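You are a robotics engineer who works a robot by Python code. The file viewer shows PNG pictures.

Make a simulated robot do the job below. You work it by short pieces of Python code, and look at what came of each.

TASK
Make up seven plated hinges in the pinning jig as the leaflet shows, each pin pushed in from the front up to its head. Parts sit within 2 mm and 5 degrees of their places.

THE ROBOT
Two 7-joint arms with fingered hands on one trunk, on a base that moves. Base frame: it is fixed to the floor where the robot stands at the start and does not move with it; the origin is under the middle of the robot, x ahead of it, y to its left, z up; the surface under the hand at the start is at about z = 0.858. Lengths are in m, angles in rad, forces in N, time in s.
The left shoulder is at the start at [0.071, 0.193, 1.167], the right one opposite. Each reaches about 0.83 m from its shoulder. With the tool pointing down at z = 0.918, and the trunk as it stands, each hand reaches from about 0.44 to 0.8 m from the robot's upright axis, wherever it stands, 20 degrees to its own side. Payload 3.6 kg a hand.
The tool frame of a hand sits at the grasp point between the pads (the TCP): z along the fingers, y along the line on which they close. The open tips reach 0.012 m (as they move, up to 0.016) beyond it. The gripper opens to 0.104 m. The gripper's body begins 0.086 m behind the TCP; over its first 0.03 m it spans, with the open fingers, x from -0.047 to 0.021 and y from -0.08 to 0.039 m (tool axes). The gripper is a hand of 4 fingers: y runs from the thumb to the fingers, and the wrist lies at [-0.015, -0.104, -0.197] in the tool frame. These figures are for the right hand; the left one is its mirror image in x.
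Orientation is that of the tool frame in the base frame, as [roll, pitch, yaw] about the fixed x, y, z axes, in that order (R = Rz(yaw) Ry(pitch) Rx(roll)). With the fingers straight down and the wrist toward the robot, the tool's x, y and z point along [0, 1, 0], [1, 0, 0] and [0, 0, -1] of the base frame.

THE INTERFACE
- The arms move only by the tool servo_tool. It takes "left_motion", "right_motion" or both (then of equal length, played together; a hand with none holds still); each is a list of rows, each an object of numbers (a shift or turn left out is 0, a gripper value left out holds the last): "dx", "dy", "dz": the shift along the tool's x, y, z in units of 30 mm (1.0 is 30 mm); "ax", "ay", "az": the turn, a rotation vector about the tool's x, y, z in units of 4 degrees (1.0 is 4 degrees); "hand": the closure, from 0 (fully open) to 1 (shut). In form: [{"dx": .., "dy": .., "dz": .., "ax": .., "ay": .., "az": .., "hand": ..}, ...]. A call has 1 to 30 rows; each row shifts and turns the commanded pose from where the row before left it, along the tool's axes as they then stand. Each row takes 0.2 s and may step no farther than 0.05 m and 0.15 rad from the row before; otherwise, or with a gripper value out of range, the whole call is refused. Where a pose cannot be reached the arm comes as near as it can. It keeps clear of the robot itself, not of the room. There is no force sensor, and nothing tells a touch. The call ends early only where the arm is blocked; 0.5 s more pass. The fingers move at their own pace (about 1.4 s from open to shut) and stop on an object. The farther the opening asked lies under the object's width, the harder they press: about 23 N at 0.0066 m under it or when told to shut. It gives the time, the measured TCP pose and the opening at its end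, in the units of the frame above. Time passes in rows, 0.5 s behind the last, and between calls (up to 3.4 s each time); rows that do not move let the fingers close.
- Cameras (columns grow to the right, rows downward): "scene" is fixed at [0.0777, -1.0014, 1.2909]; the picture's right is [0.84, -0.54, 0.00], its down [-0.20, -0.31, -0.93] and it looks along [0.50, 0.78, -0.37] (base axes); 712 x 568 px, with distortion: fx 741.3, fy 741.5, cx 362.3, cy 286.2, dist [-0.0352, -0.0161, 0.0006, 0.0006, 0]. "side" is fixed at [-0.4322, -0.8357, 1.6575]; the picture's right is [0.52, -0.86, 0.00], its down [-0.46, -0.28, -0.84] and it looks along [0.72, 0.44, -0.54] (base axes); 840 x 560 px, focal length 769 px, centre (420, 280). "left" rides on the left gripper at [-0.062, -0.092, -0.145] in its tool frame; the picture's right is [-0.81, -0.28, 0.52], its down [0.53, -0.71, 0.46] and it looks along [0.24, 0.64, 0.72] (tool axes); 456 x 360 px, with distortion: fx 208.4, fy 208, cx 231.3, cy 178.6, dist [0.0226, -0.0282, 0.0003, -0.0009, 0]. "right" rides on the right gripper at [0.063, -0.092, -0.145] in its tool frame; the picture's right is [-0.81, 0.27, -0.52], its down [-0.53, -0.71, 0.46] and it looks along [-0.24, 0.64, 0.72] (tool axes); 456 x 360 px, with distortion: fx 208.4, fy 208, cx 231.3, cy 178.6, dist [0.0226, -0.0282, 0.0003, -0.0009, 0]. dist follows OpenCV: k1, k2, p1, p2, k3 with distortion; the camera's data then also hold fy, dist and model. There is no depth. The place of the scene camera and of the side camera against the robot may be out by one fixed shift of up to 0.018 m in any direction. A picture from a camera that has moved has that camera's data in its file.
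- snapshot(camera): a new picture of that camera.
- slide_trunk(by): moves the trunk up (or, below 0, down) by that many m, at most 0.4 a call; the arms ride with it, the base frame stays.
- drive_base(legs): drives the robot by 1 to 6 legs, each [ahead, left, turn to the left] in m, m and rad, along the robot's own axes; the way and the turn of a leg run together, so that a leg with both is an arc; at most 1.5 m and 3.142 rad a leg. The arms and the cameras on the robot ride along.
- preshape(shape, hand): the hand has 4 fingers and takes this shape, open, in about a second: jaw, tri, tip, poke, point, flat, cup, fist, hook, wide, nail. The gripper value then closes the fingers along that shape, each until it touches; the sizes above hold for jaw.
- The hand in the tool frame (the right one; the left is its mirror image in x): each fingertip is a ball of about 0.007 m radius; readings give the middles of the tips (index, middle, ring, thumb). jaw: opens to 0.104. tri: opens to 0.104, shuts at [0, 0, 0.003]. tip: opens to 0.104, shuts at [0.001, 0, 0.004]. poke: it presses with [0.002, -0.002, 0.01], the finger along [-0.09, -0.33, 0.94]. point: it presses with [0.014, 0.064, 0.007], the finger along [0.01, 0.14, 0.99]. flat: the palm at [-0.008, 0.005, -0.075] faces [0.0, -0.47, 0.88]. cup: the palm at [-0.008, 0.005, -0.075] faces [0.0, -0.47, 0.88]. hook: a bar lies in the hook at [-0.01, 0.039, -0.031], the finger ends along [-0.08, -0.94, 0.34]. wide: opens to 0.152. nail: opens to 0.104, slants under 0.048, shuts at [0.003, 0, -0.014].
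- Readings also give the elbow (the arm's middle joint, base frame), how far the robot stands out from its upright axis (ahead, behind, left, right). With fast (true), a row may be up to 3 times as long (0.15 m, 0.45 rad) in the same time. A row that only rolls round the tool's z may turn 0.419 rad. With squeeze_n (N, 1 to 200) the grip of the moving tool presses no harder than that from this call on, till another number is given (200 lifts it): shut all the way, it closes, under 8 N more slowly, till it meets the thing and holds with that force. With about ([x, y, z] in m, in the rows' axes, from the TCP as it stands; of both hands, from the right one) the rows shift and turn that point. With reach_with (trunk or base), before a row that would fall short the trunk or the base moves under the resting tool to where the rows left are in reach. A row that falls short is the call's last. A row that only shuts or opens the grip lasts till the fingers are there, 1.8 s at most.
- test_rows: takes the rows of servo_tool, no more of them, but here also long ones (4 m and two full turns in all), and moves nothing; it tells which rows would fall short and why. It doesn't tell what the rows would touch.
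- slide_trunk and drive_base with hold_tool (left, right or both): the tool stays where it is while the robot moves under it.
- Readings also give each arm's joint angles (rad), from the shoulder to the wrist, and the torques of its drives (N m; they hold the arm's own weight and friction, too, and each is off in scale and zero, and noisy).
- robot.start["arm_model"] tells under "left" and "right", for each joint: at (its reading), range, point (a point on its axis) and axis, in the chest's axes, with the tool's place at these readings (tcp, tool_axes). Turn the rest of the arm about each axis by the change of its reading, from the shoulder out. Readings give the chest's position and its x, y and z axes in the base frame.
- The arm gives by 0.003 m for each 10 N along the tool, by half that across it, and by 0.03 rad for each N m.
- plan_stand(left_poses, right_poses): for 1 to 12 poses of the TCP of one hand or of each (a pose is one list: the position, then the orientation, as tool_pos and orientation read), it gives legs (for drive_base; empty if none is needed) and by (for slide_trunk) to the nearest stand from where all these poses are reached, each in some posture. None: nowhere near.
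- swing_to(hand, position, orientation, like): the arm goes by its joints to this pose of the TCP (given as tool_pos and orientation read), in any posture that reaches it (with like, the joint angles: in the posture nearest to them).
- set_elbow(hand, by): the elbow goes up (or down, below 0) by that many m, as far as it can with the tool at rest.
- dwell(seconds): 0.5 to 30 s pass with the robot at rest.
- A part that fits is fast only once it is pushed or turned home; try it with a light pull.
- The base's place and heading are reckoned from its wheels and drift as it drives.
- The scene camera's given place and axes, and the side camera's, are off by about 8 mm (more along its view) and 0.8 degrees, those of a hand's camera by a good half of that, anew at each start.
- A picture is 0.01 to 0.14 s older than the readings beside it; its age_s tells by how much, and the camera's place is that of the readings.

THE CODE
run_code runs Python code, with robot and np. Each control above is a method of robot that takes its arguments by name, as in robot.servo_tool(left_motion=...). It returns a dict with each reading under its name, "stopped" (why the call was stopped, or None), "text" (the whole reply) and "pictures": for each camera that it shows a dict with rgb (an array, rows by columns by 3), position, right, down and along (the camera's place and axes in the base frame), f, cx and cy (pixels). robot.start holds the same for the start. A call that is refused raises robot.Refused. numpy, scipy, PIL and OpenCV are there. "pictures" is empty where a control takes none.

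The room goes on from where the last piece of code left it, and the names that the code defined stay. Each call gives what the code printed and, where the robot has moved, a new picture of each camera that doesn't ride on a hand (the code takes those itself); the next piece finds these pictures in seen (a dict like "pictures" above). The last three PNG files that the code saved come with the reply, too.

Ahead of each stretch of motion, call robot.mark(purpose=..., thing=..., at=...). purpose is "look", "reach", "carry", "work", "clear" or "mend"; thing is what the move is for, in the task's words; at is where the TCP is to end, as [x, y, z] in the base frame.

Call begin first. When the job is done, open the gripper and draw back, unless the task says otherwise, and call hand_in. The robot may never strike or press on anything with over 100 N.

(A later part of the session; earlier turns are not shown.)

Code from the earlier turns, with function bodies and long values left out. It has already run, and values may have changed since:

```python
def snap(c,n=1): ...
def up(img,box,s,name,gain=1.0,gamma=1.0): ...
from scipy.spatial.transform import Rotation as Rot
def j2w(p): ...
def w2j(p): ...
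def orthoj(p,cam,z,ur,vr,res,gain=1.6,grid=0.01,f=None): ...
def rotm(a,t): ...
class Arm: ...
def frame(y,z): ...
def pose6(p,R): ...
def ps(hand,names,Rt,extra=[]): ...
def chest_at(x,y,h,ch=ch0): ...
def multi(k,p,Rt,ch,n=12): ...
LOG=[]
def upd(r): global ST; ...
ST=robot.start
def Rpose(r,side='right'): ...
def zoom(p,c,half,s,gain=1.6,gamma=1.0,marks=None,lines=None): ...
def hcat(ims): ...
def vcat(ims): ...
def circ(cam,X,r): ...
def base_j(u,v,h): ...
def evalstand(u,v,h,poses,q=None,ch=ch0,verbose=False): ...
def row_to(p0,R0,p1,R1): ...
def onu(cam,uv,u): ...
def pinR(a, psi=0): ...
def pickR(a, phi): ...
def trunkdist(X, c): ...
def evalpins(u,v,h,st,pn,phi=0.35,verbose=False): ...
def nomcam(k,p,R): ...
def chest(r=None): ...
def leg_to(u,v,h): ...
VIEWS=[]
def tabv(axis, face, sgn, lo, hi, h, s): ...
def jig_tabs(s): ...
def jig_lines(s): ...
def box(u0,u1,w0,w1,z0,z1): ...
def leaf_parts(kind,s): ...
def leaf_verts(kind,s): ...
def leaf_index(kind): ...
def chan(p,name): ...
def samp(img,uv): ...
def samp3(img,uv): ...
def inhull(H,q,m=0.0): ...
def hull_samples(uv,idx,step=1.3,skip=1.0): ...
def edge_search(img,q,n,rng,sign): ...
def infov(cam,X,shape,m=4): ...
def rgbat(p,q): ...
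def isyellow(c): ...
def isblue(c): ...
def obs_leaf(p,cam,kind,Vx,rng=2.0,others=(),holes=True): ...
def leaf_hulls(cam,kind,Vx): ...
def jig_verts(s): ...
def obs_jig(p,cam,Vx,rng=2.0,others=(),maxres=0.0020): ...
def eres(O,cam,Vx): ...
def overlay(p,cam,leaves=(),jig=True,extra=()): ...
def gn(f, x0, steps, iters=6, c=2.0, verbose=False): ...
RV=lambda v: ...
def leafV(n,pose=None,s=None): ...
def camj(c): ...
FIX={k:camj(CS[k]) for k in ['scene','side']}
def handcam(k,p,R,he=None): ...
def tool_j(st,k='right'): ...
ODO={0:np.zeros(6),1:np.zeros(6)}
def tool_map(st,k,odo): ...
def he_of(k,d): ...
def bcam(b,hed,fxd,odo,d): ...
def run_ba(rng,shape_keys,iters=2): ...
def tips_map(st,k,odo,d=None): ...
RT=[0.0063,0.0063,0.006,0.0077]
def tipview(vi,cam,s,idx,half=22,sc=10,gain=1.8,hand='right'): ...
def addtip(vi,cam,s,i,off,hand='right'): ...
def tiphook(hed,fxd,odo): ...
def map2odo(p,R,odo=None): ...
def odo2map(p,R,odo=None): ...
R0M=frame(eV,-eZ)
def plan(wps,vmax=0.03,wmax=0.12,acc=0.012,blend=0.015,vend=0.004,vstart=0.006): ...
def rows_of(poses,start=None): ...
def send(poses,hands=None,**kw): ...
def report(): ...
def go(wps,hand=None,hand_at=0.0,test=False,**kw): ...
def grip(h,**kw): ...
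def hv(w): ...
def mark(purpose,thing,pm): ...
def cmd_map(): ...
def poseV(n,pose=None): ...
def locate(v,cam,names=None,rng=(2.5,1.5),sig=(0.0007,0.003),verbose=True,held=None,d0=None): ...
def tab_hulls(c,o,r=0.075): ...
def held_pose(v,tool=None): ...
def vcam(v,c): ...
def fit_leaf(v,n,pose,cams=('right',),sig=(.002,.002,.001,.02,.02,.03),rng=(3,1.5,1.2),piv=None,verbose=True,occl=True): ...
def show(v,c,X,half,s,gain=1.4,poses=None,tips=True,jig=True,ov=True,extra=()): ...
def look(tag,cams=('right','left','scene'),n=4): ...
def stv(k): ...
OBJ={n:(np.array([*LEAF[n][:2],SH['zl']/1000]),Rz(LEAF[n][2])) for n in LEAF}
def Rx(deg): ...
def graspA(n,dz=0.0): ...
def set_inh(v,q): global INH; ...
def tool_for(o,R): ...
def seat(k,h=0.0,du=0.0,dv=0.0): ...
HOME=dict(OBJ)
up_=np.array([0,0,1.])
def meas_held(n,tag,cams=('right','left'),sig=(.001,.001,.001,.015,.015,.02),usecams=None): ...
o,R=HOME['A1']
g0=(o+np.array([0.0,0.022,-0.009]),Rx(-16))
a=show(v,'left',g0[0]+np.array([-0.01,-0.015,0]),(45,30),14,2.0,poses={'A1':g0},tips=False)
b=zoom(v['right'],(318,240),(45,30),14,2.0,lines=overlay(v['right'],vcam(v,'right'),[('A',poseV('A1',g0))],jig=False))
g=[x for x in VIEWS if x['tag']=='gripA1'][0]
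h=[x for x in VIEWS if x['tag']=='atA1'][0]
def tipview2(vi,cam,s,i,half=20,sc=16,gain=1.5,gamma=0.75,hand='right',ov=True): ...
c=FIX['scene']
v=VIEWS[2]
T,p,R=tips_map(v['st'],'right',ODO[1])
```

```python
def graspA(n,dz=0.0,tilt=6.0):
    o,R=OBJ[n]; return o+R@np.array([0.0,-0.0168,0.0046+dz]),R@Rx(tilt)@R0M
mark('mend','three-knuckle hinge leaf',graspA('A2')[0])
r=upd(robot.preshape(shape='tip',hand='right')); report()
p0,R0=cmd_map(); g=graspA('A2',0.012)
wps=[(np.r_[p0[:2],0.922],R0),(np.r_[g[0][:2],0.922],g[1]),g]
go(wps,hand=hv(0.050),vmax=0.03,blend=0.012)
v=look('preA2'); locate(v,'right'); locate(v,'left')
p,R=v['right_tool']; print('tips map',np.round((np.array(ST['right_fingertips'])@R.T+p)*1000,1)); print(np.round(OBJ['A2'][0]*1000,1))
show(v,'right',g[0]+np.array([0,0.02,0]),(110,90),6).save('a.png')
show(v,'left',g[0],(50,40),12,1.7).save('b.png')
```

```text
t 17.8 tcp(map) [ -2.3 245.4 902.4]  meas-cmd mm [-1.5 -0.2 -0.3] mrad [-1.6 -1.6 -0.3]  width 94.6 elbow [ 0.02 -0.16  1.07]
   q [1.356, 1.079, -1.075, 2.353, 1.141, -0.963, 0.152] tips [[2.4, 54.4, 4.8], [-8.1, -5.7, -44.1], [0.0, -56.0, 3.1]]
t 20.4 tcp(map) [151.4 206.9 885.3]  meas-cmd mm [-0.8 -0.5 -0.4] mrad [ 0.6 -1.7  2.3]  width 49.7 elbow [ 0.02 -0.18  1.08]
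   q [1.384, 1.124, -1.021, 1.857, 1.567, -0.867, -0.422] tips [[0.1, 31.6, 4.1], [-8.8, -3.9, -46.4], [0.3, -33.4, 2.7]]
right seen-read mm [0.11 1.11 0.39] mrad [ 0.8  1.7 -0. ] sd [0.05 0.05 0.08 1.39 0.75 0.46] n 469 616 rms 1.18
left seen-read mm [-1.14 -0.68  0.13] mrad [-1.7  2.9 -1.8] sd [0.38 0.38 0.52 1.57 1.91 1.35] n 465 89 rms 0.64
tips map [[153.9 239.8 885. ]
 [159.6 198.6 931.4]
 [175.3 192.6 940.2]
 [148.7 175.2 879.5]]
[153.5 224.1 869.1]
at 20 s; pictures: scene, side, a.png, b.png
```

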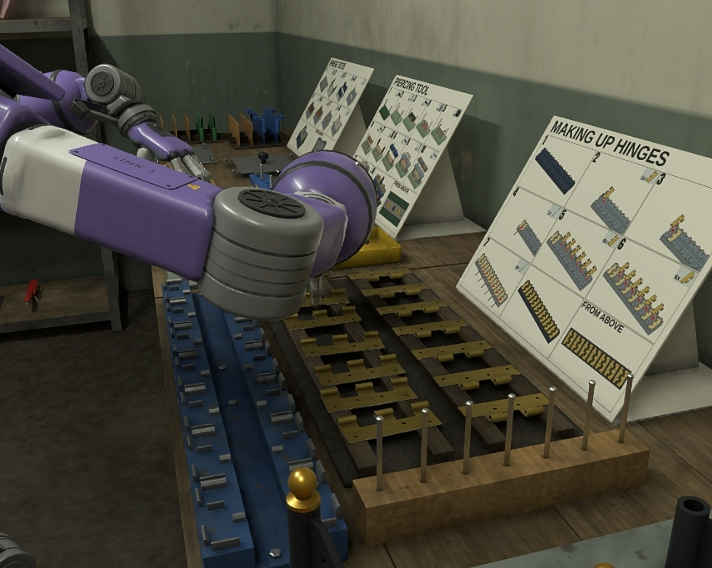

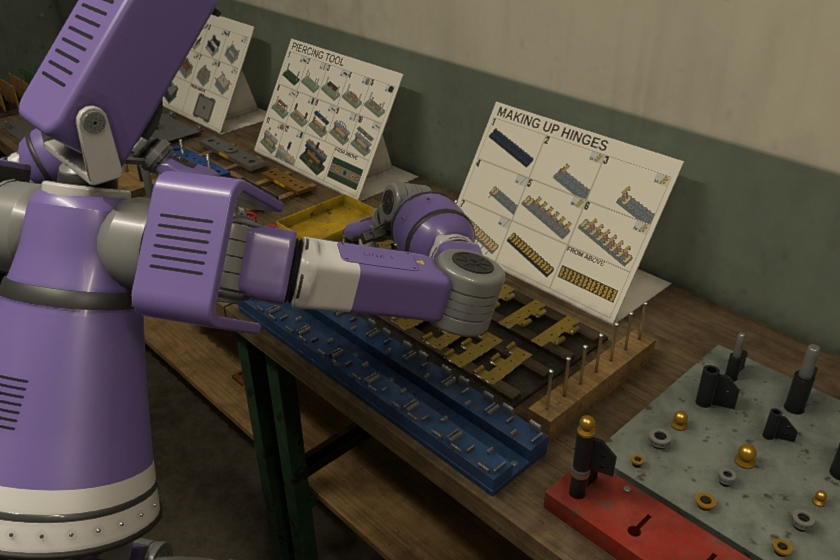

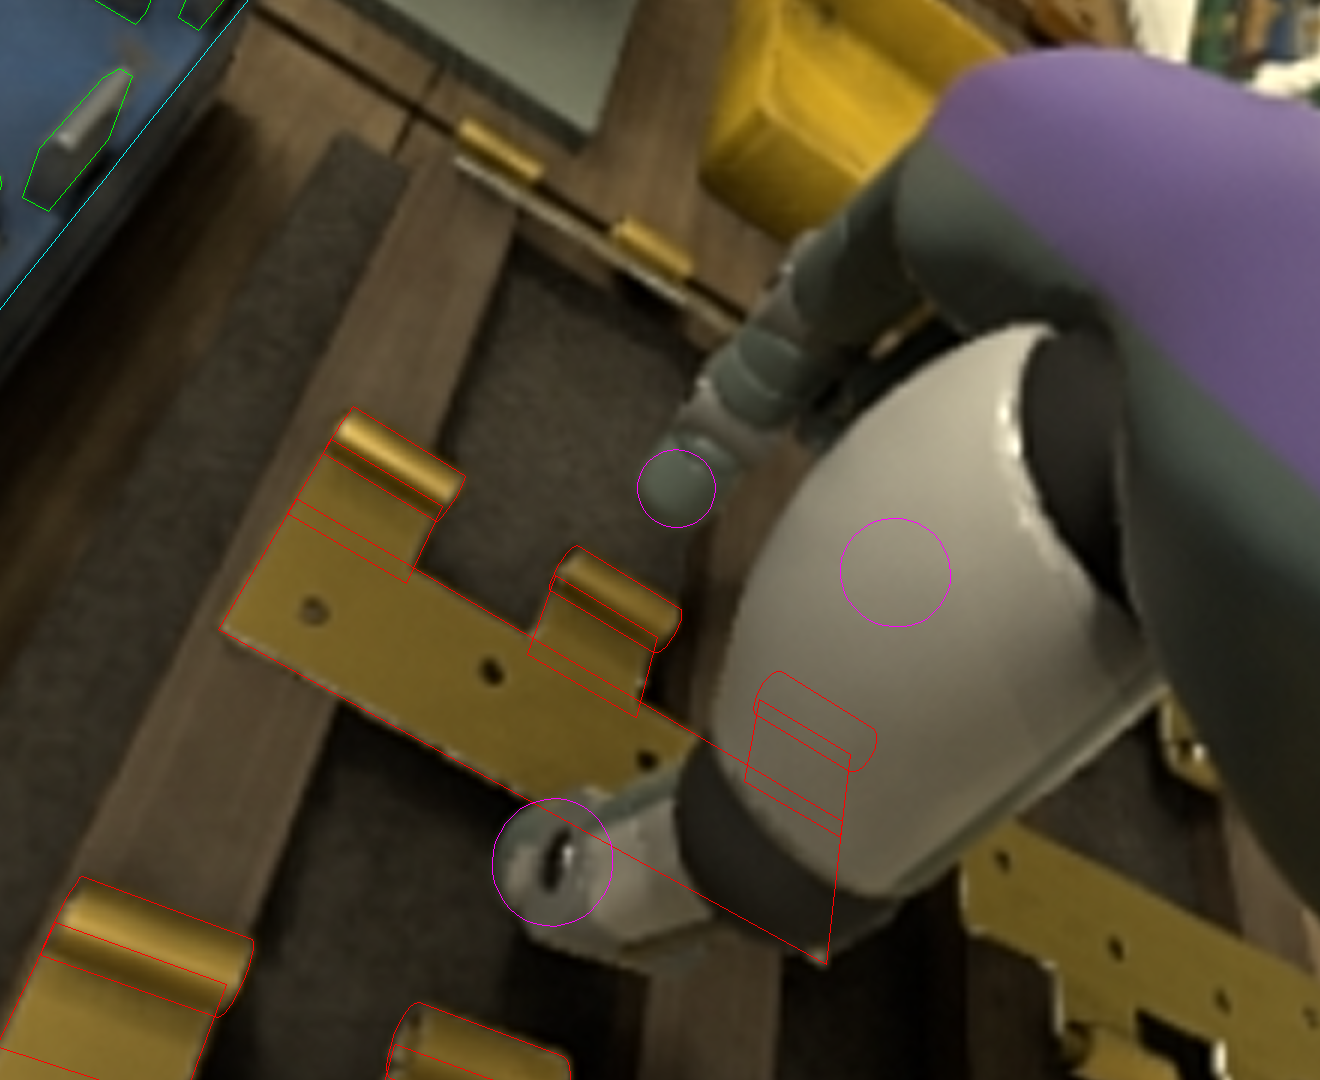

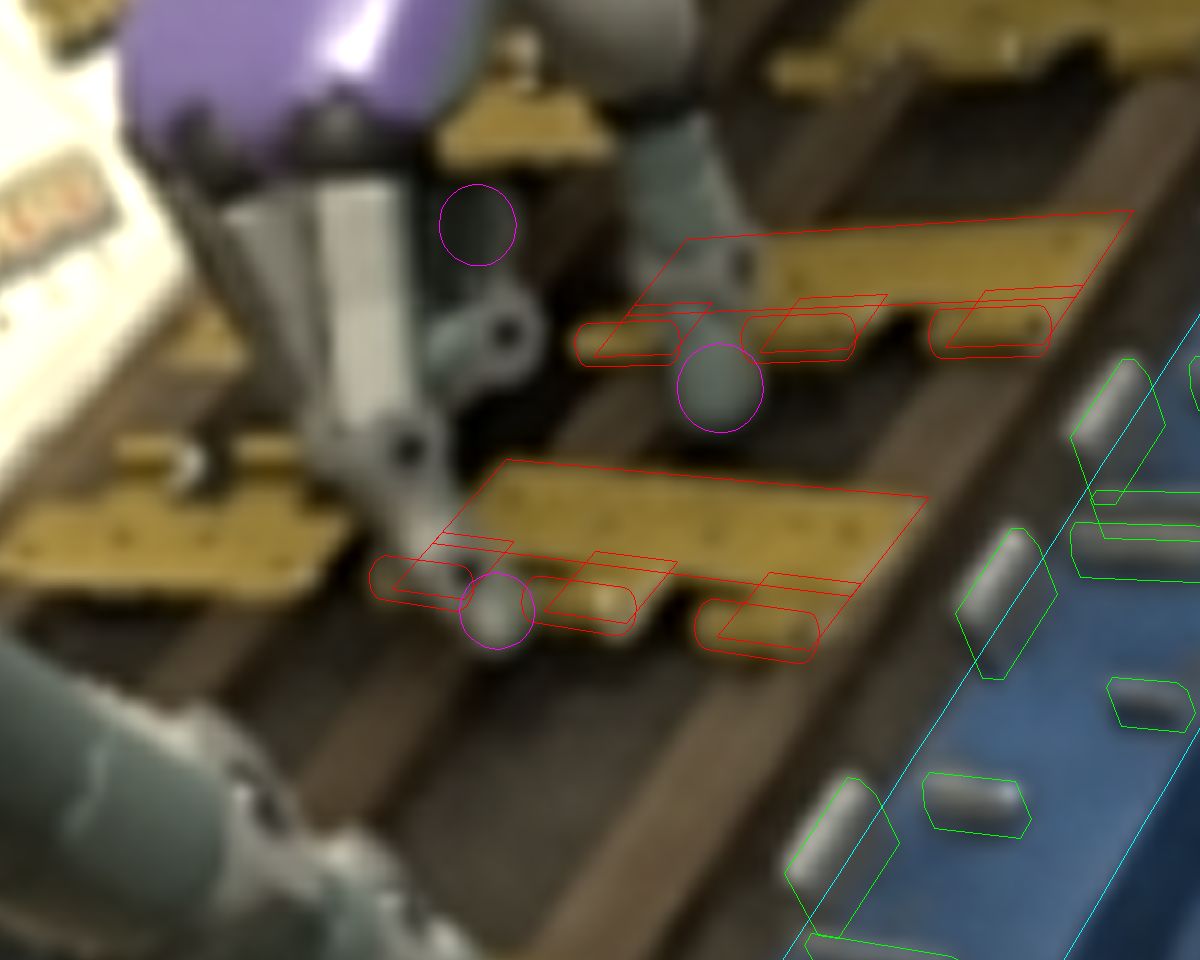

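```python
def corr(T,v,k=1.0,kr=1.0):
    p,R=v['right_tool']; pc,Rc=v.get('cmd') or cmd_map()
    return T[0]-k*(p-pc),RV(-kr*Rot.from_matrix(R@Rc.T).as_rotvec())@T[1]
def tipsm(v):
    p,R=v['right_tool']; return np.round((np.array(v['st']['right_fingertips'])[[0,1,3]]@R.T+p)*1000,1).tolist()
g=corr(graspA('A2'),v,0.7,0); go([g],vmax=0.008)
grip(hv(0.034),squeeze_n=8)
v=look('gripA2',('right','left')); locate(v,'right',names=[n for n in OBJ if n!='A2']); locate(v,'left',verbose=False); print(tipsm(v))
q=fit_leaf(v,'A2',OBJ['A2'],('right','left'),sig=(.002,.002,.001,.03,.01,.03)); set_inh(v,q); HOME['A2']=OBJ.pop('A2')
p0,R0=cmd_map(); mark('carry','three-knuckle hinge leaf',tool_for(*seat(1))[0])
go([(p0+up_*0.005,R0)],vmax=0.004)
v2,q2=meas_held('A2','liftA2',sig=(.002,.002,.002,.05,.05,.05)); print(tipsm(v2))
hcat([show(v,'right',g[0],(55,70),6,poses={'A2':q}),show(v2,'right',g[0],(55,70),6,poses={'A2':q2})]).save('a.png')
hcat([show(v,'left',g[0],(28,22),12,1.7,poses={'A2':q}),show(v2,'left',g[0],(28,22),12,1.7,poses={'A2':q2})]).save('b.png')
```

```text
t 21.2 tcp(map) [151.6 206.4 874.2]  meas-cmd mm [-1.1 -0.5  0.4] mrad [ 0.6 -1.7  2.3]  width 49.7 elbow [ 0.02 -0.17  1.07]
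   q [1.361, 1.121, -1.025, 1.843, 1.562, -0.845, -0.442] tips [[0.1, 31.6, 4.1], [-8.8, -3.9, -46.4], [0.3, -33.4, 2.7]]
t 22.5 tcp(map) [151.3 206.5 874. ]  meas-cmd mm [-1.4 -0.3  0.2] mrad [-1.3 -1.6  2.3]  width 35.1 elbow [ 0.02 -0.17  1.07]
   q [1.361, 1.119, -1.026, 1.843, 1.562, -0.845, -0.442] tips [[-0.2, 24.6, 4.1], [-8.5, -2.9, -53.9], [0.3, -26.0, 2.9]]
right seen-read mm [ 0.36  0.46 -0.23] mrad [ 1.6  2.1 -0.2] sd [0.05 0.04 0.07 1.32 0.68 0.44] n 485 530 rms 1.28
[[153.8, 231.8, 872.3], [159.5, 197.8, 927.1], [149.4, 181.5, 868.2]]
A2 at [153.57 223.34 869.09] deg [-0.45 -0.11 -5.09] | moved [-0.16 -0.73  0.1 ] [-0.45 -0.09 -0.58] sd [0.12 0.19 0.23 0.47 0.33 0.3 ] {'right': 132, 'left': 35} rms 0.74
t 23.3 tcp(map) [151.2 206.2 878.3]  meas-cmd mm [-1.5 -0.7 -0.5] mrad [-1.2  0.4  2.3]  width 36.0 elbow [ 0.02 -0.18  1.08]
   q [1.37, 1.119, -1.021, 1.847, 1.562, -0.855, -0.433] tips [[0.8, 25.1, 4.0], [-8.9, -2.0, -58.1], [0.3, -26.0, 2.9]]
right seen-read mm [0.79 1.57 0.2 ] mrad [ 1.3 -0.1 -0.3] sd [0.05 0.04 0.08 1.41 0.76 0.46] n 478 492 rms 1.21
left seen-read mm [-1.21 -0.6   0.13] mrad [-2.   2.  -2.2] sd [0.39 0.39 0.52 1.58 2.08 1.41] n 455 43 rms 0.56
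A2 at [153.32 224.01 873.94] deg [ 0.41 -0.77 -3.89] | moved [-0.15 -0.14 -0.19] [ 0.84 -0.68  1.21] sd [0.12 0.2  0.24 0.53 0.44 0.33] {'right': 127, 'left': 42} rms 0.84
[[153.1, 233.1, 877.1], [160.3, 199.0, 936.1], [149.7, 182.3, 872.9]]
at 23 s; pictures: scene, side, a.png, b.png
```

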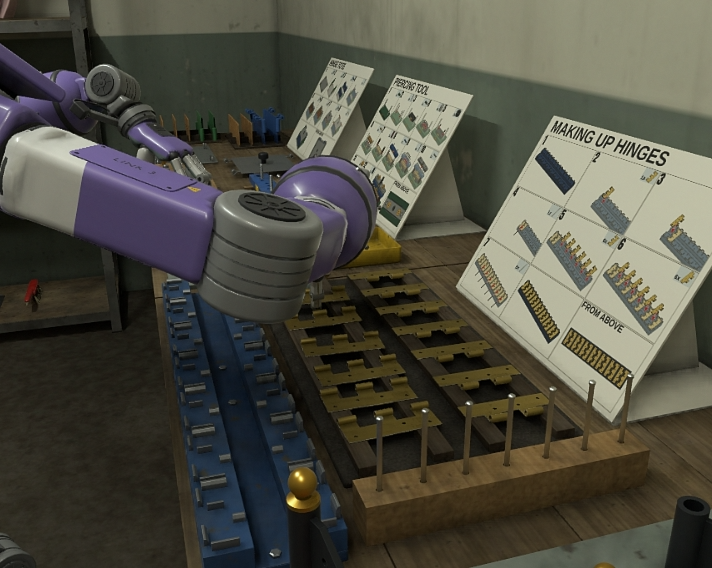

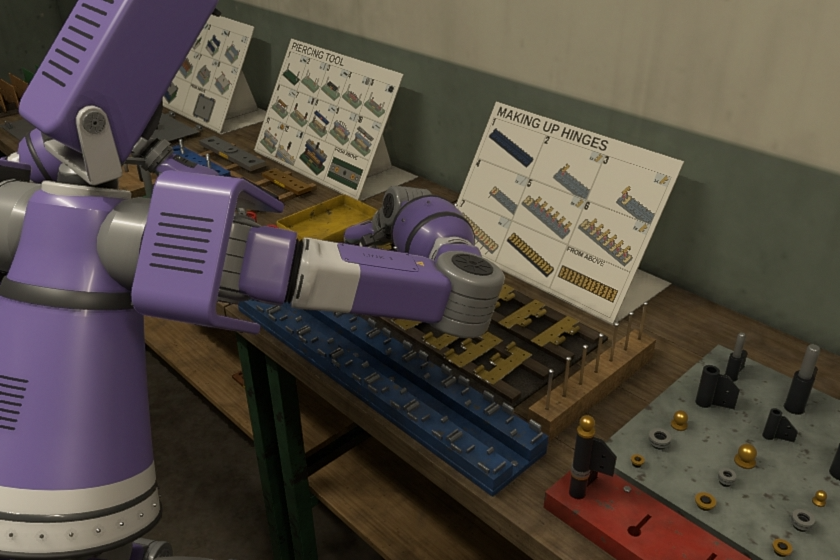

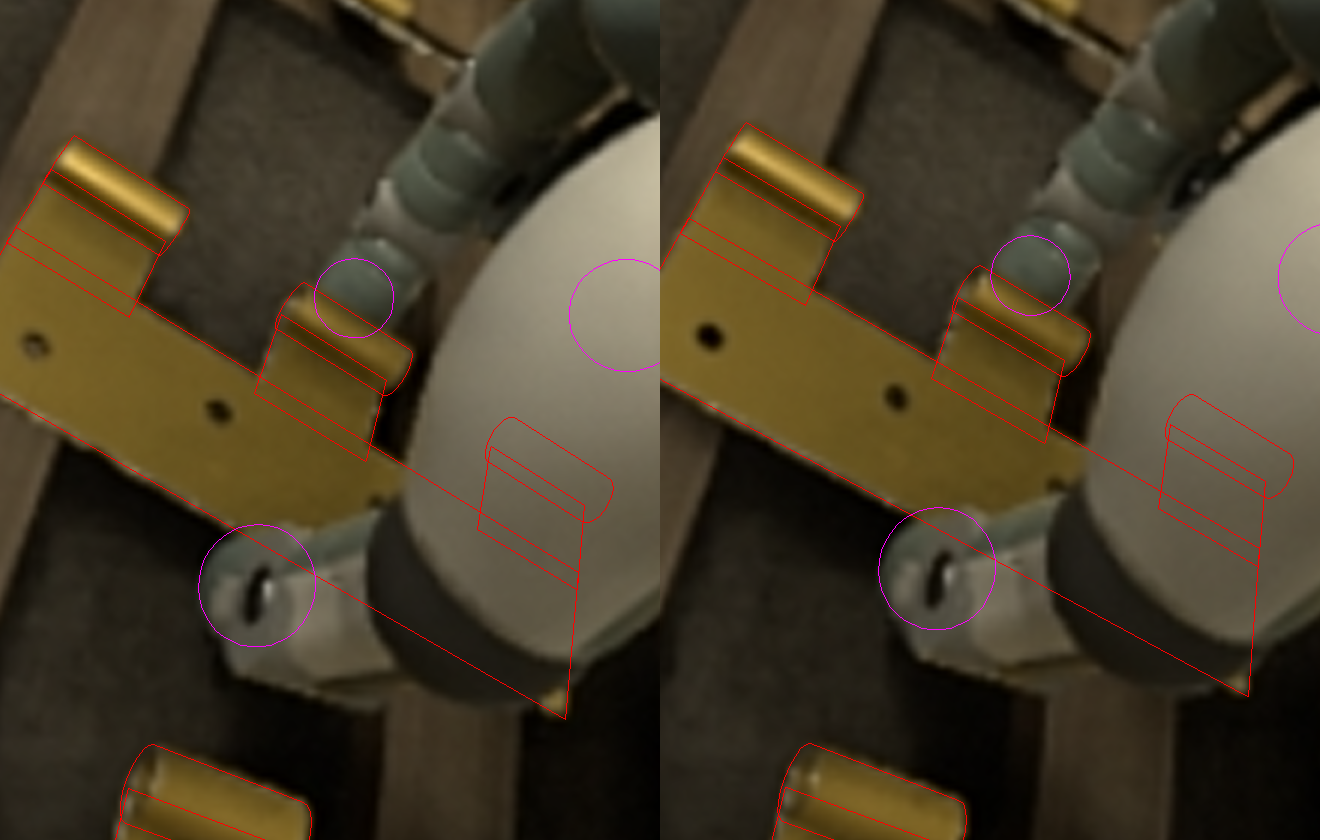

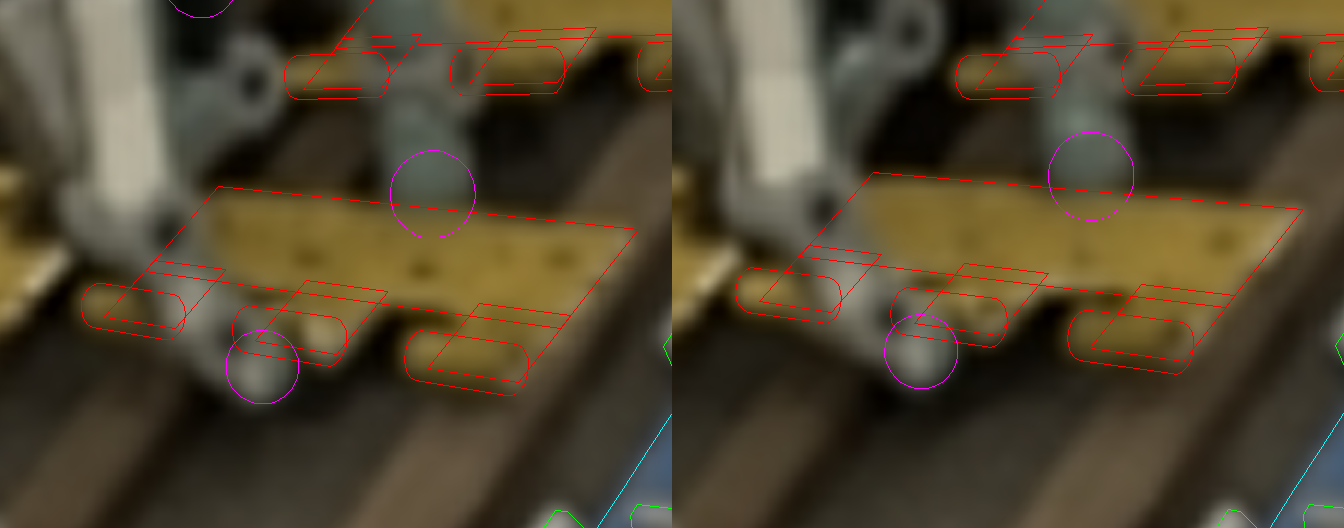

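```python
set_inh(v2,q2)
r=upd(robot.dwell(seconds=1.0)); report()
v3,q3=meas_held('A2','liftA2b',sig=(.002,.002,.002,.05,.05,.05)); print(tipsm(v3))
hcat([show(v2,'right',g[0],(55,70),6,ov=False),show(v3,'right',g[0],(55,70),6,ov=False)]).save('a.png')
hcat([show(v2,'left',g[0],(28,22),12,1.7,poses={'A2':q2}),show(v3,'left',g[0],(28,22),12,1.7,poses={'A2':q3})]).save('b.png')
```

```text
t 24.3 tcp(map) [151.1 206.2 878.3]  meas-cmd mm [-1.6 -0.7 -0.5] mrad [-1.3 -1.6  2.3]  width 36.0 elbow [ 0.02 -0.18  1.08]
   q [1.37, 1.119, -1.021, 1.847, 1.562, -0.855, -0.435] tips [[0.8, 25.1, 4.0], [-8.9, -2.0, -58.1], [0.3, -26.0, 2.9]]
right seen-read mm [0.85 1.65 0.21] mrad [ 1.2  1.7 -0.3] sd [0.05 0.04 0.08 1.4  0.75 0.46] n 475 502 rms 1.24
left seen-read mm [-1.14 -0.61  0.14] mrad [-2.1  1.8 -2.3] sd [0.39 0.39 0.53 1.67 2.2  1.48] n 446 26 rms 0.55
A2 at [153.24 224.01 874.01] deg [ 0.27 -0.8  -3.85] | moved [-0.02 -0.05  0.12] [-0.13 -0.01  0.04] sd [0.12 0.19 0.24 0.51 0.43 0.32] {'right': 129, 'left': 44} rms 0.78
[[153.1, 233.2, 877.1], [160.2, 199.1, 936.1], [149.7, 182.4, 872.9]]
at 24 s; pictures: scene, side, a.png, b.png
```

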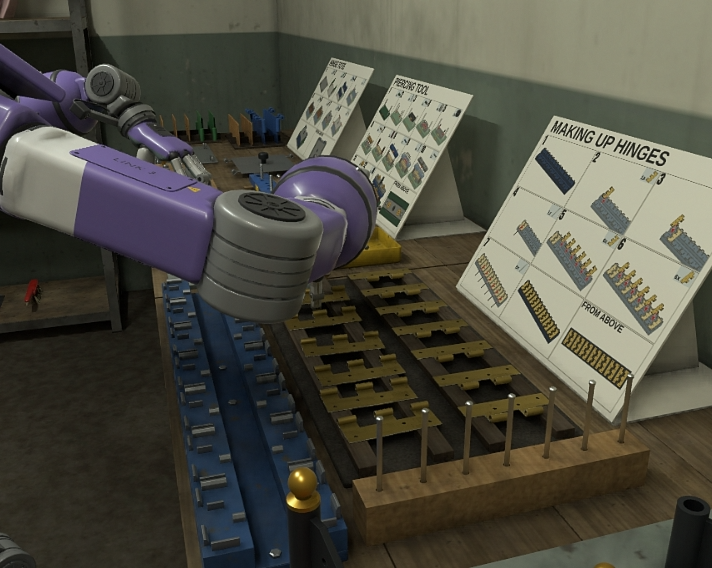

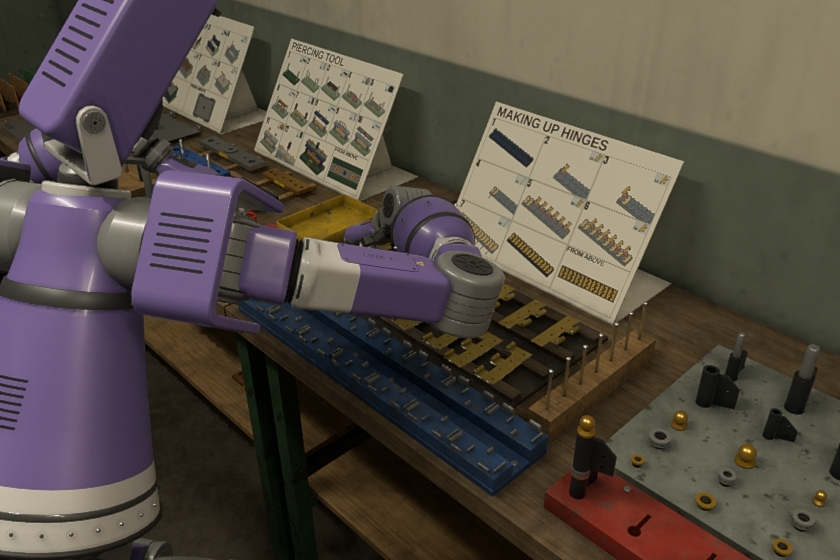

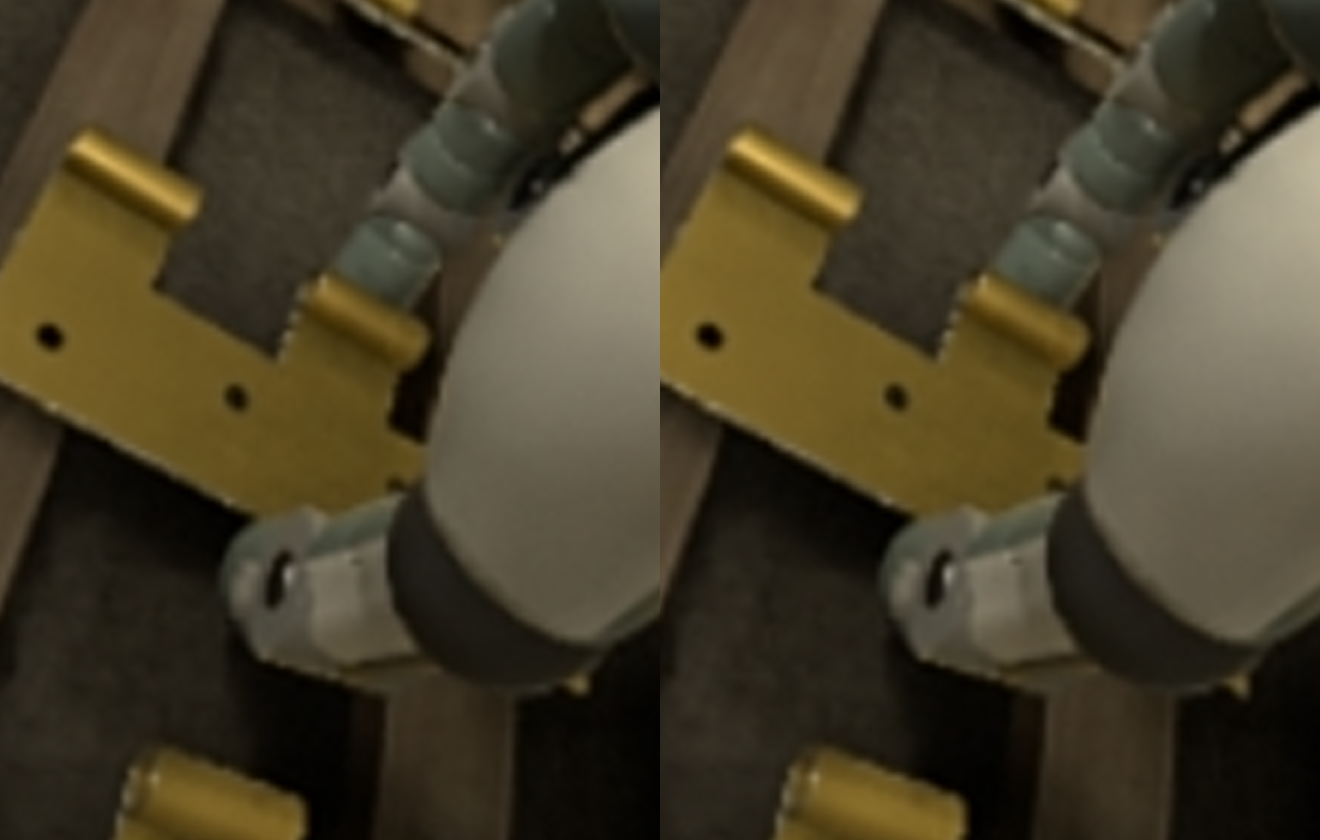

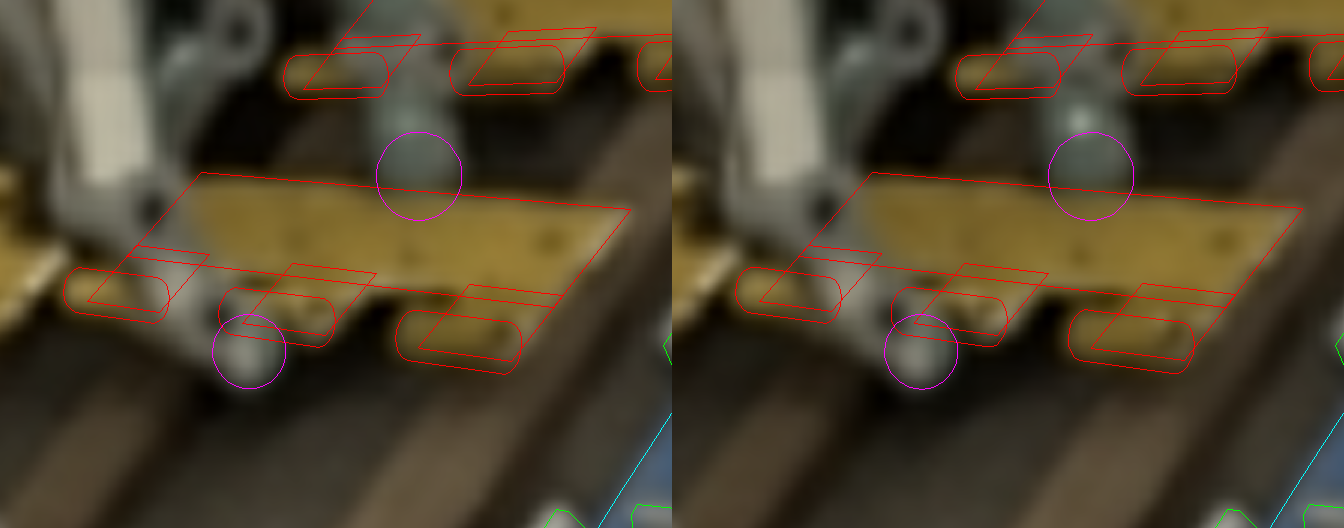

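```python
set_inh(v3,q3)
def carry(k,h=0.014,zc=0.912,vmax=0.022):
    p0,R0=cmd_map(); T=tool_for(*seat(k,h)); zt=tool_for(np.array([0,0,zc]),np.eye(3))[0][2]
    mid=p0.copy(); mid[2]=zt
    return go([(mid,R0),(np.r_[T[0][:2],zt],T[1]),T],vmax=vmax,blend=0.010,acc=0.008)
carry(1)
v,q=meas_held('A2','hovJ1',('right','left'))
for c in ('right','left'): fit_leaf(v,'A2',held_pose(v),(c,),sig=(.001,.001,.001,.015,.015,.02))
print('seat',np.round(seat(1)[0]*1000,2))
X=np.array([0,stv(1)-0.015,0.89])
show(v,'right',X,(100,90),6.5,poses={'A2':q}).save('a.png')
show(v,'left',X,(65,55),10,1.7,poses={'A2':q}).save('b.png')
```

```text
t 27.2 tcp(map) [ -0.3 245.1 903.6]  meas-cmd mm [-0.1 -0.4 -0.1] mrad [-2.7  1.5  3.2]  width 37.3 elbow [ 0.02 -0.17  1.07]
   q [1.346, 1.091, -1.072, 2.342, 1.161, -0.935, 0.141] tips [[0.6, 25.1, 3.4], [-9.2, -2.4, -59.1], [1.0, -27.0, 3.5]]
right seen-read mm [ 0.09  0.62 -0.32] mrad [ 2.1  0.9 -0.9] sd [0.08 0.1  0.23 2.12 1.06 0.62] n 433 111 rms 1.17
left seen-read mm [-1.15 -0.65  0.02] mrad [-0.9  3.2 -2.6] sd [0.4  0.41 0.55 1.77 2.23 1.54] n 328 15 rms 0.61
A2 at [ -0.16 261.85 899.25] deg [ 0.55  0.75 -1.02] | moved [-0.48 -0.09  0.31] [ 0.58  0.61 -1.15] sd [0.1  0.14 0.16 0.36 0.28 0.25] {'right': 145, 'left': 85} rms 0.84
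A2 at [ -0.15 262.03 898.91] deg [ 0.28  0.77 -0.98] | moved [-0.46  0.09  0.07] [ 0.31  0.63 -1.11] sd [0.13 0.42 0.54 0.52 0.53 0.4 ] {'right': 145} rms 0.64
A2 at [ -0.04 261.52 899.16] deg [ 1.08  0.1  -0.24] | moved [-0.09 -0.42  0.03] [ 1.11 -0.04 -0.37] sd [0.41 0.67 0.62 0.57 0.51 0.63] {'left': 84} rms 0.95
seat [  0.   261.7  885.16]
at 27 s; pictures: scene, side, a.png, b.png
```

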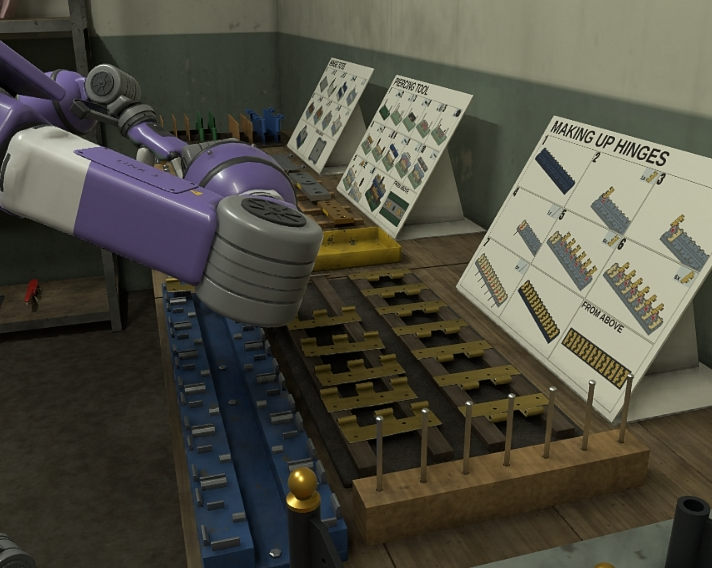

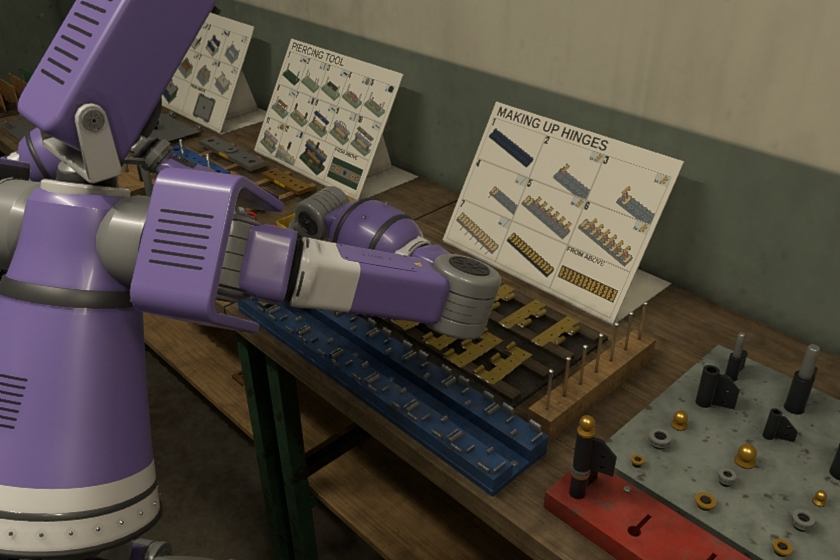

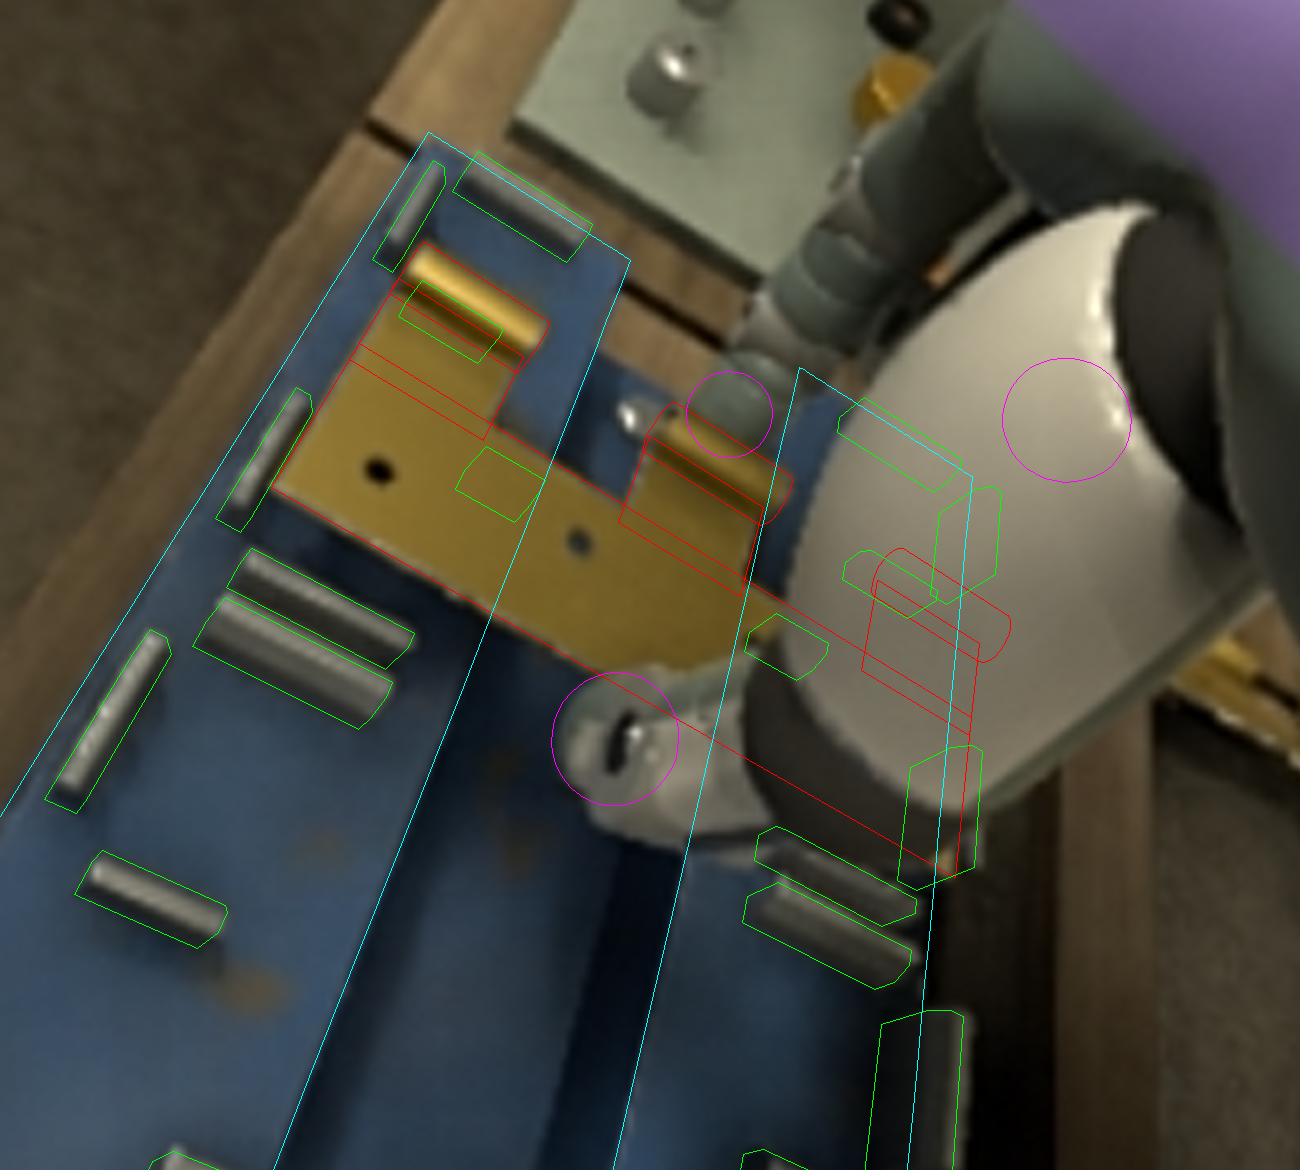

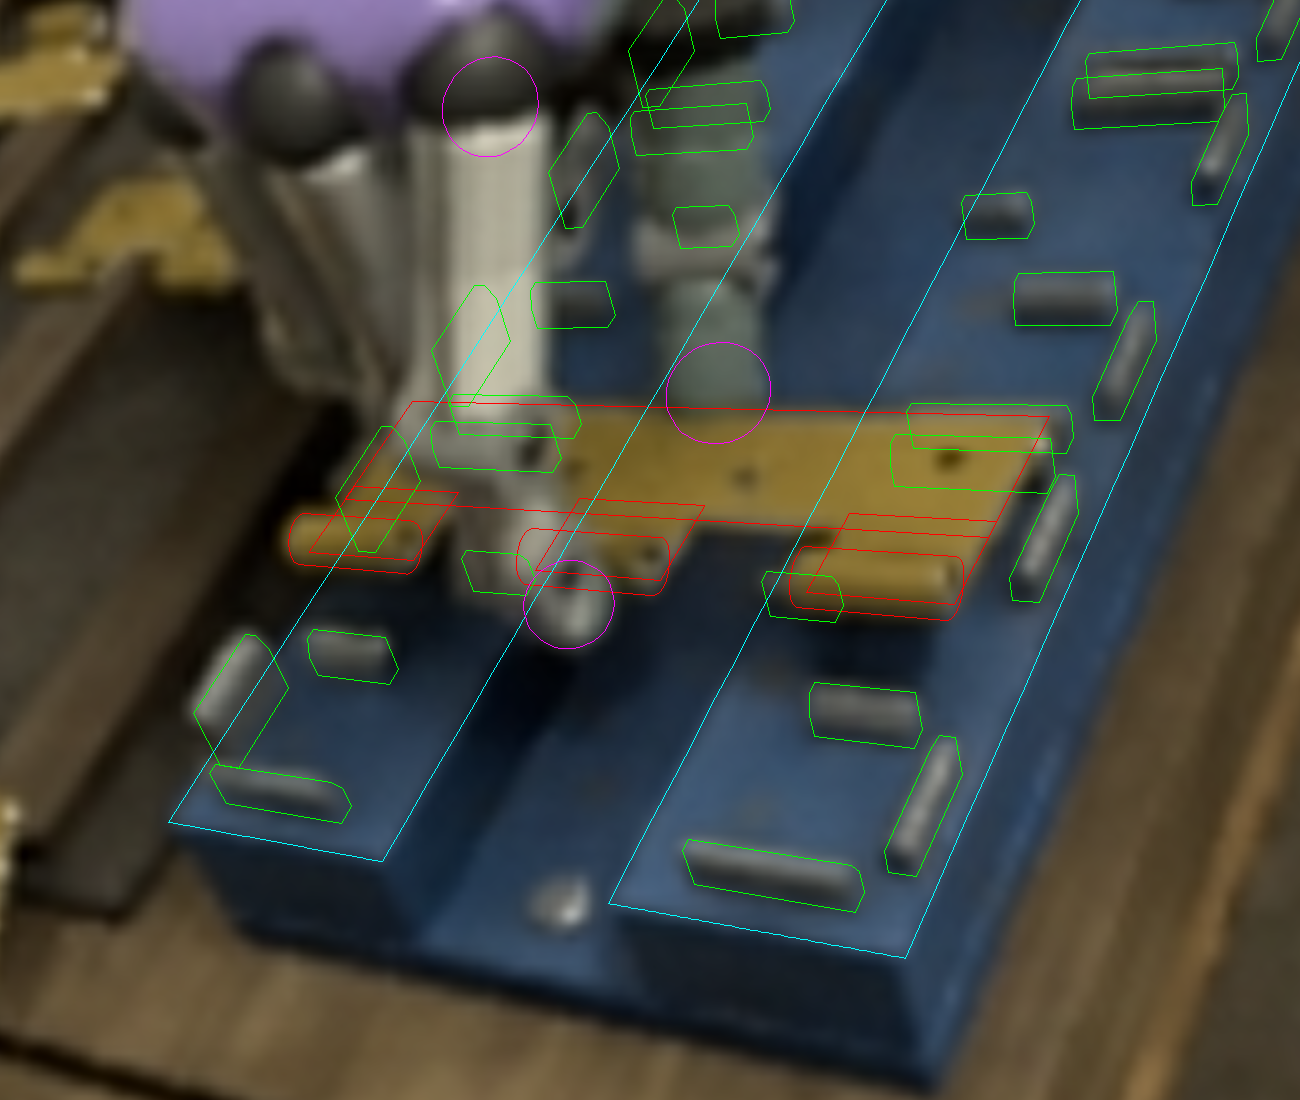

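```python
set_inh(v,q)
def lower(k,v,h0=0.0085,h1=0.0003,**kw):
    a=corr(tool_for(*seat(k,h0,**kw)),v); b=corr(tool_for(*seat(k,h1,**kw)),v)
    return go([a,b],vmax=0.004,blend=0.001,vend=0.002,vstart=0.003)
lower(1,v)
v,q=meas_held('A2','inJ1',('right','left'))
X=np.array([0,stv(1)-0.015,0.885])
show(v,'right',X,(100,90),6.5,poses={'A2':q}).save('a.png')
show(v,'left',X,(65,55),10,1.7,poses={'A2':q}).save('b.png')
```

```text
t 28.3 tcp(map) [ -0.6 244.9 889.8]  meas-cmd mm [-0.9 -0.5 -0.3] mrad [ 2.   3.6 -1.5]  width 36.2 elbow [ 0.02 -0.17  1.07]
   q [1.318, 1.082, -1.089, 2.328, 1.122, -0.918, 0.119] tips [[0.6, 25.1, 3.4], [-9.2, -2.4, -59.1], [0.4, -26.0, 3.1]]
right seen-read mm [ 0.03  0.58 -0.48] mrad [ 1.  -0.5 -1.1] sd [0.08 0.09 0.2  2.16 1.08 0.74] n 450 58 rms 1.00
left seen-read mm [-1.12 -0.71  0.11] mrad [-1.7  2.5 -2.1] sd [0.39 0.41 0.54 1.78 2.24 1.53] n 337 14 rms 0.61
A2 at [ -0.05 261.88 885.18] deg [0.24 0.01 0.01] | moved [ 0.8   0.3  -0.02] [ 0.04 -0.03  0.29] sd [0.15 0.18 0.21 0.49 0.43 0.38] {'right': 78, 'left': 44} rms 0.98
at 28 s; pictures: scene, side, a.png, b.png
```

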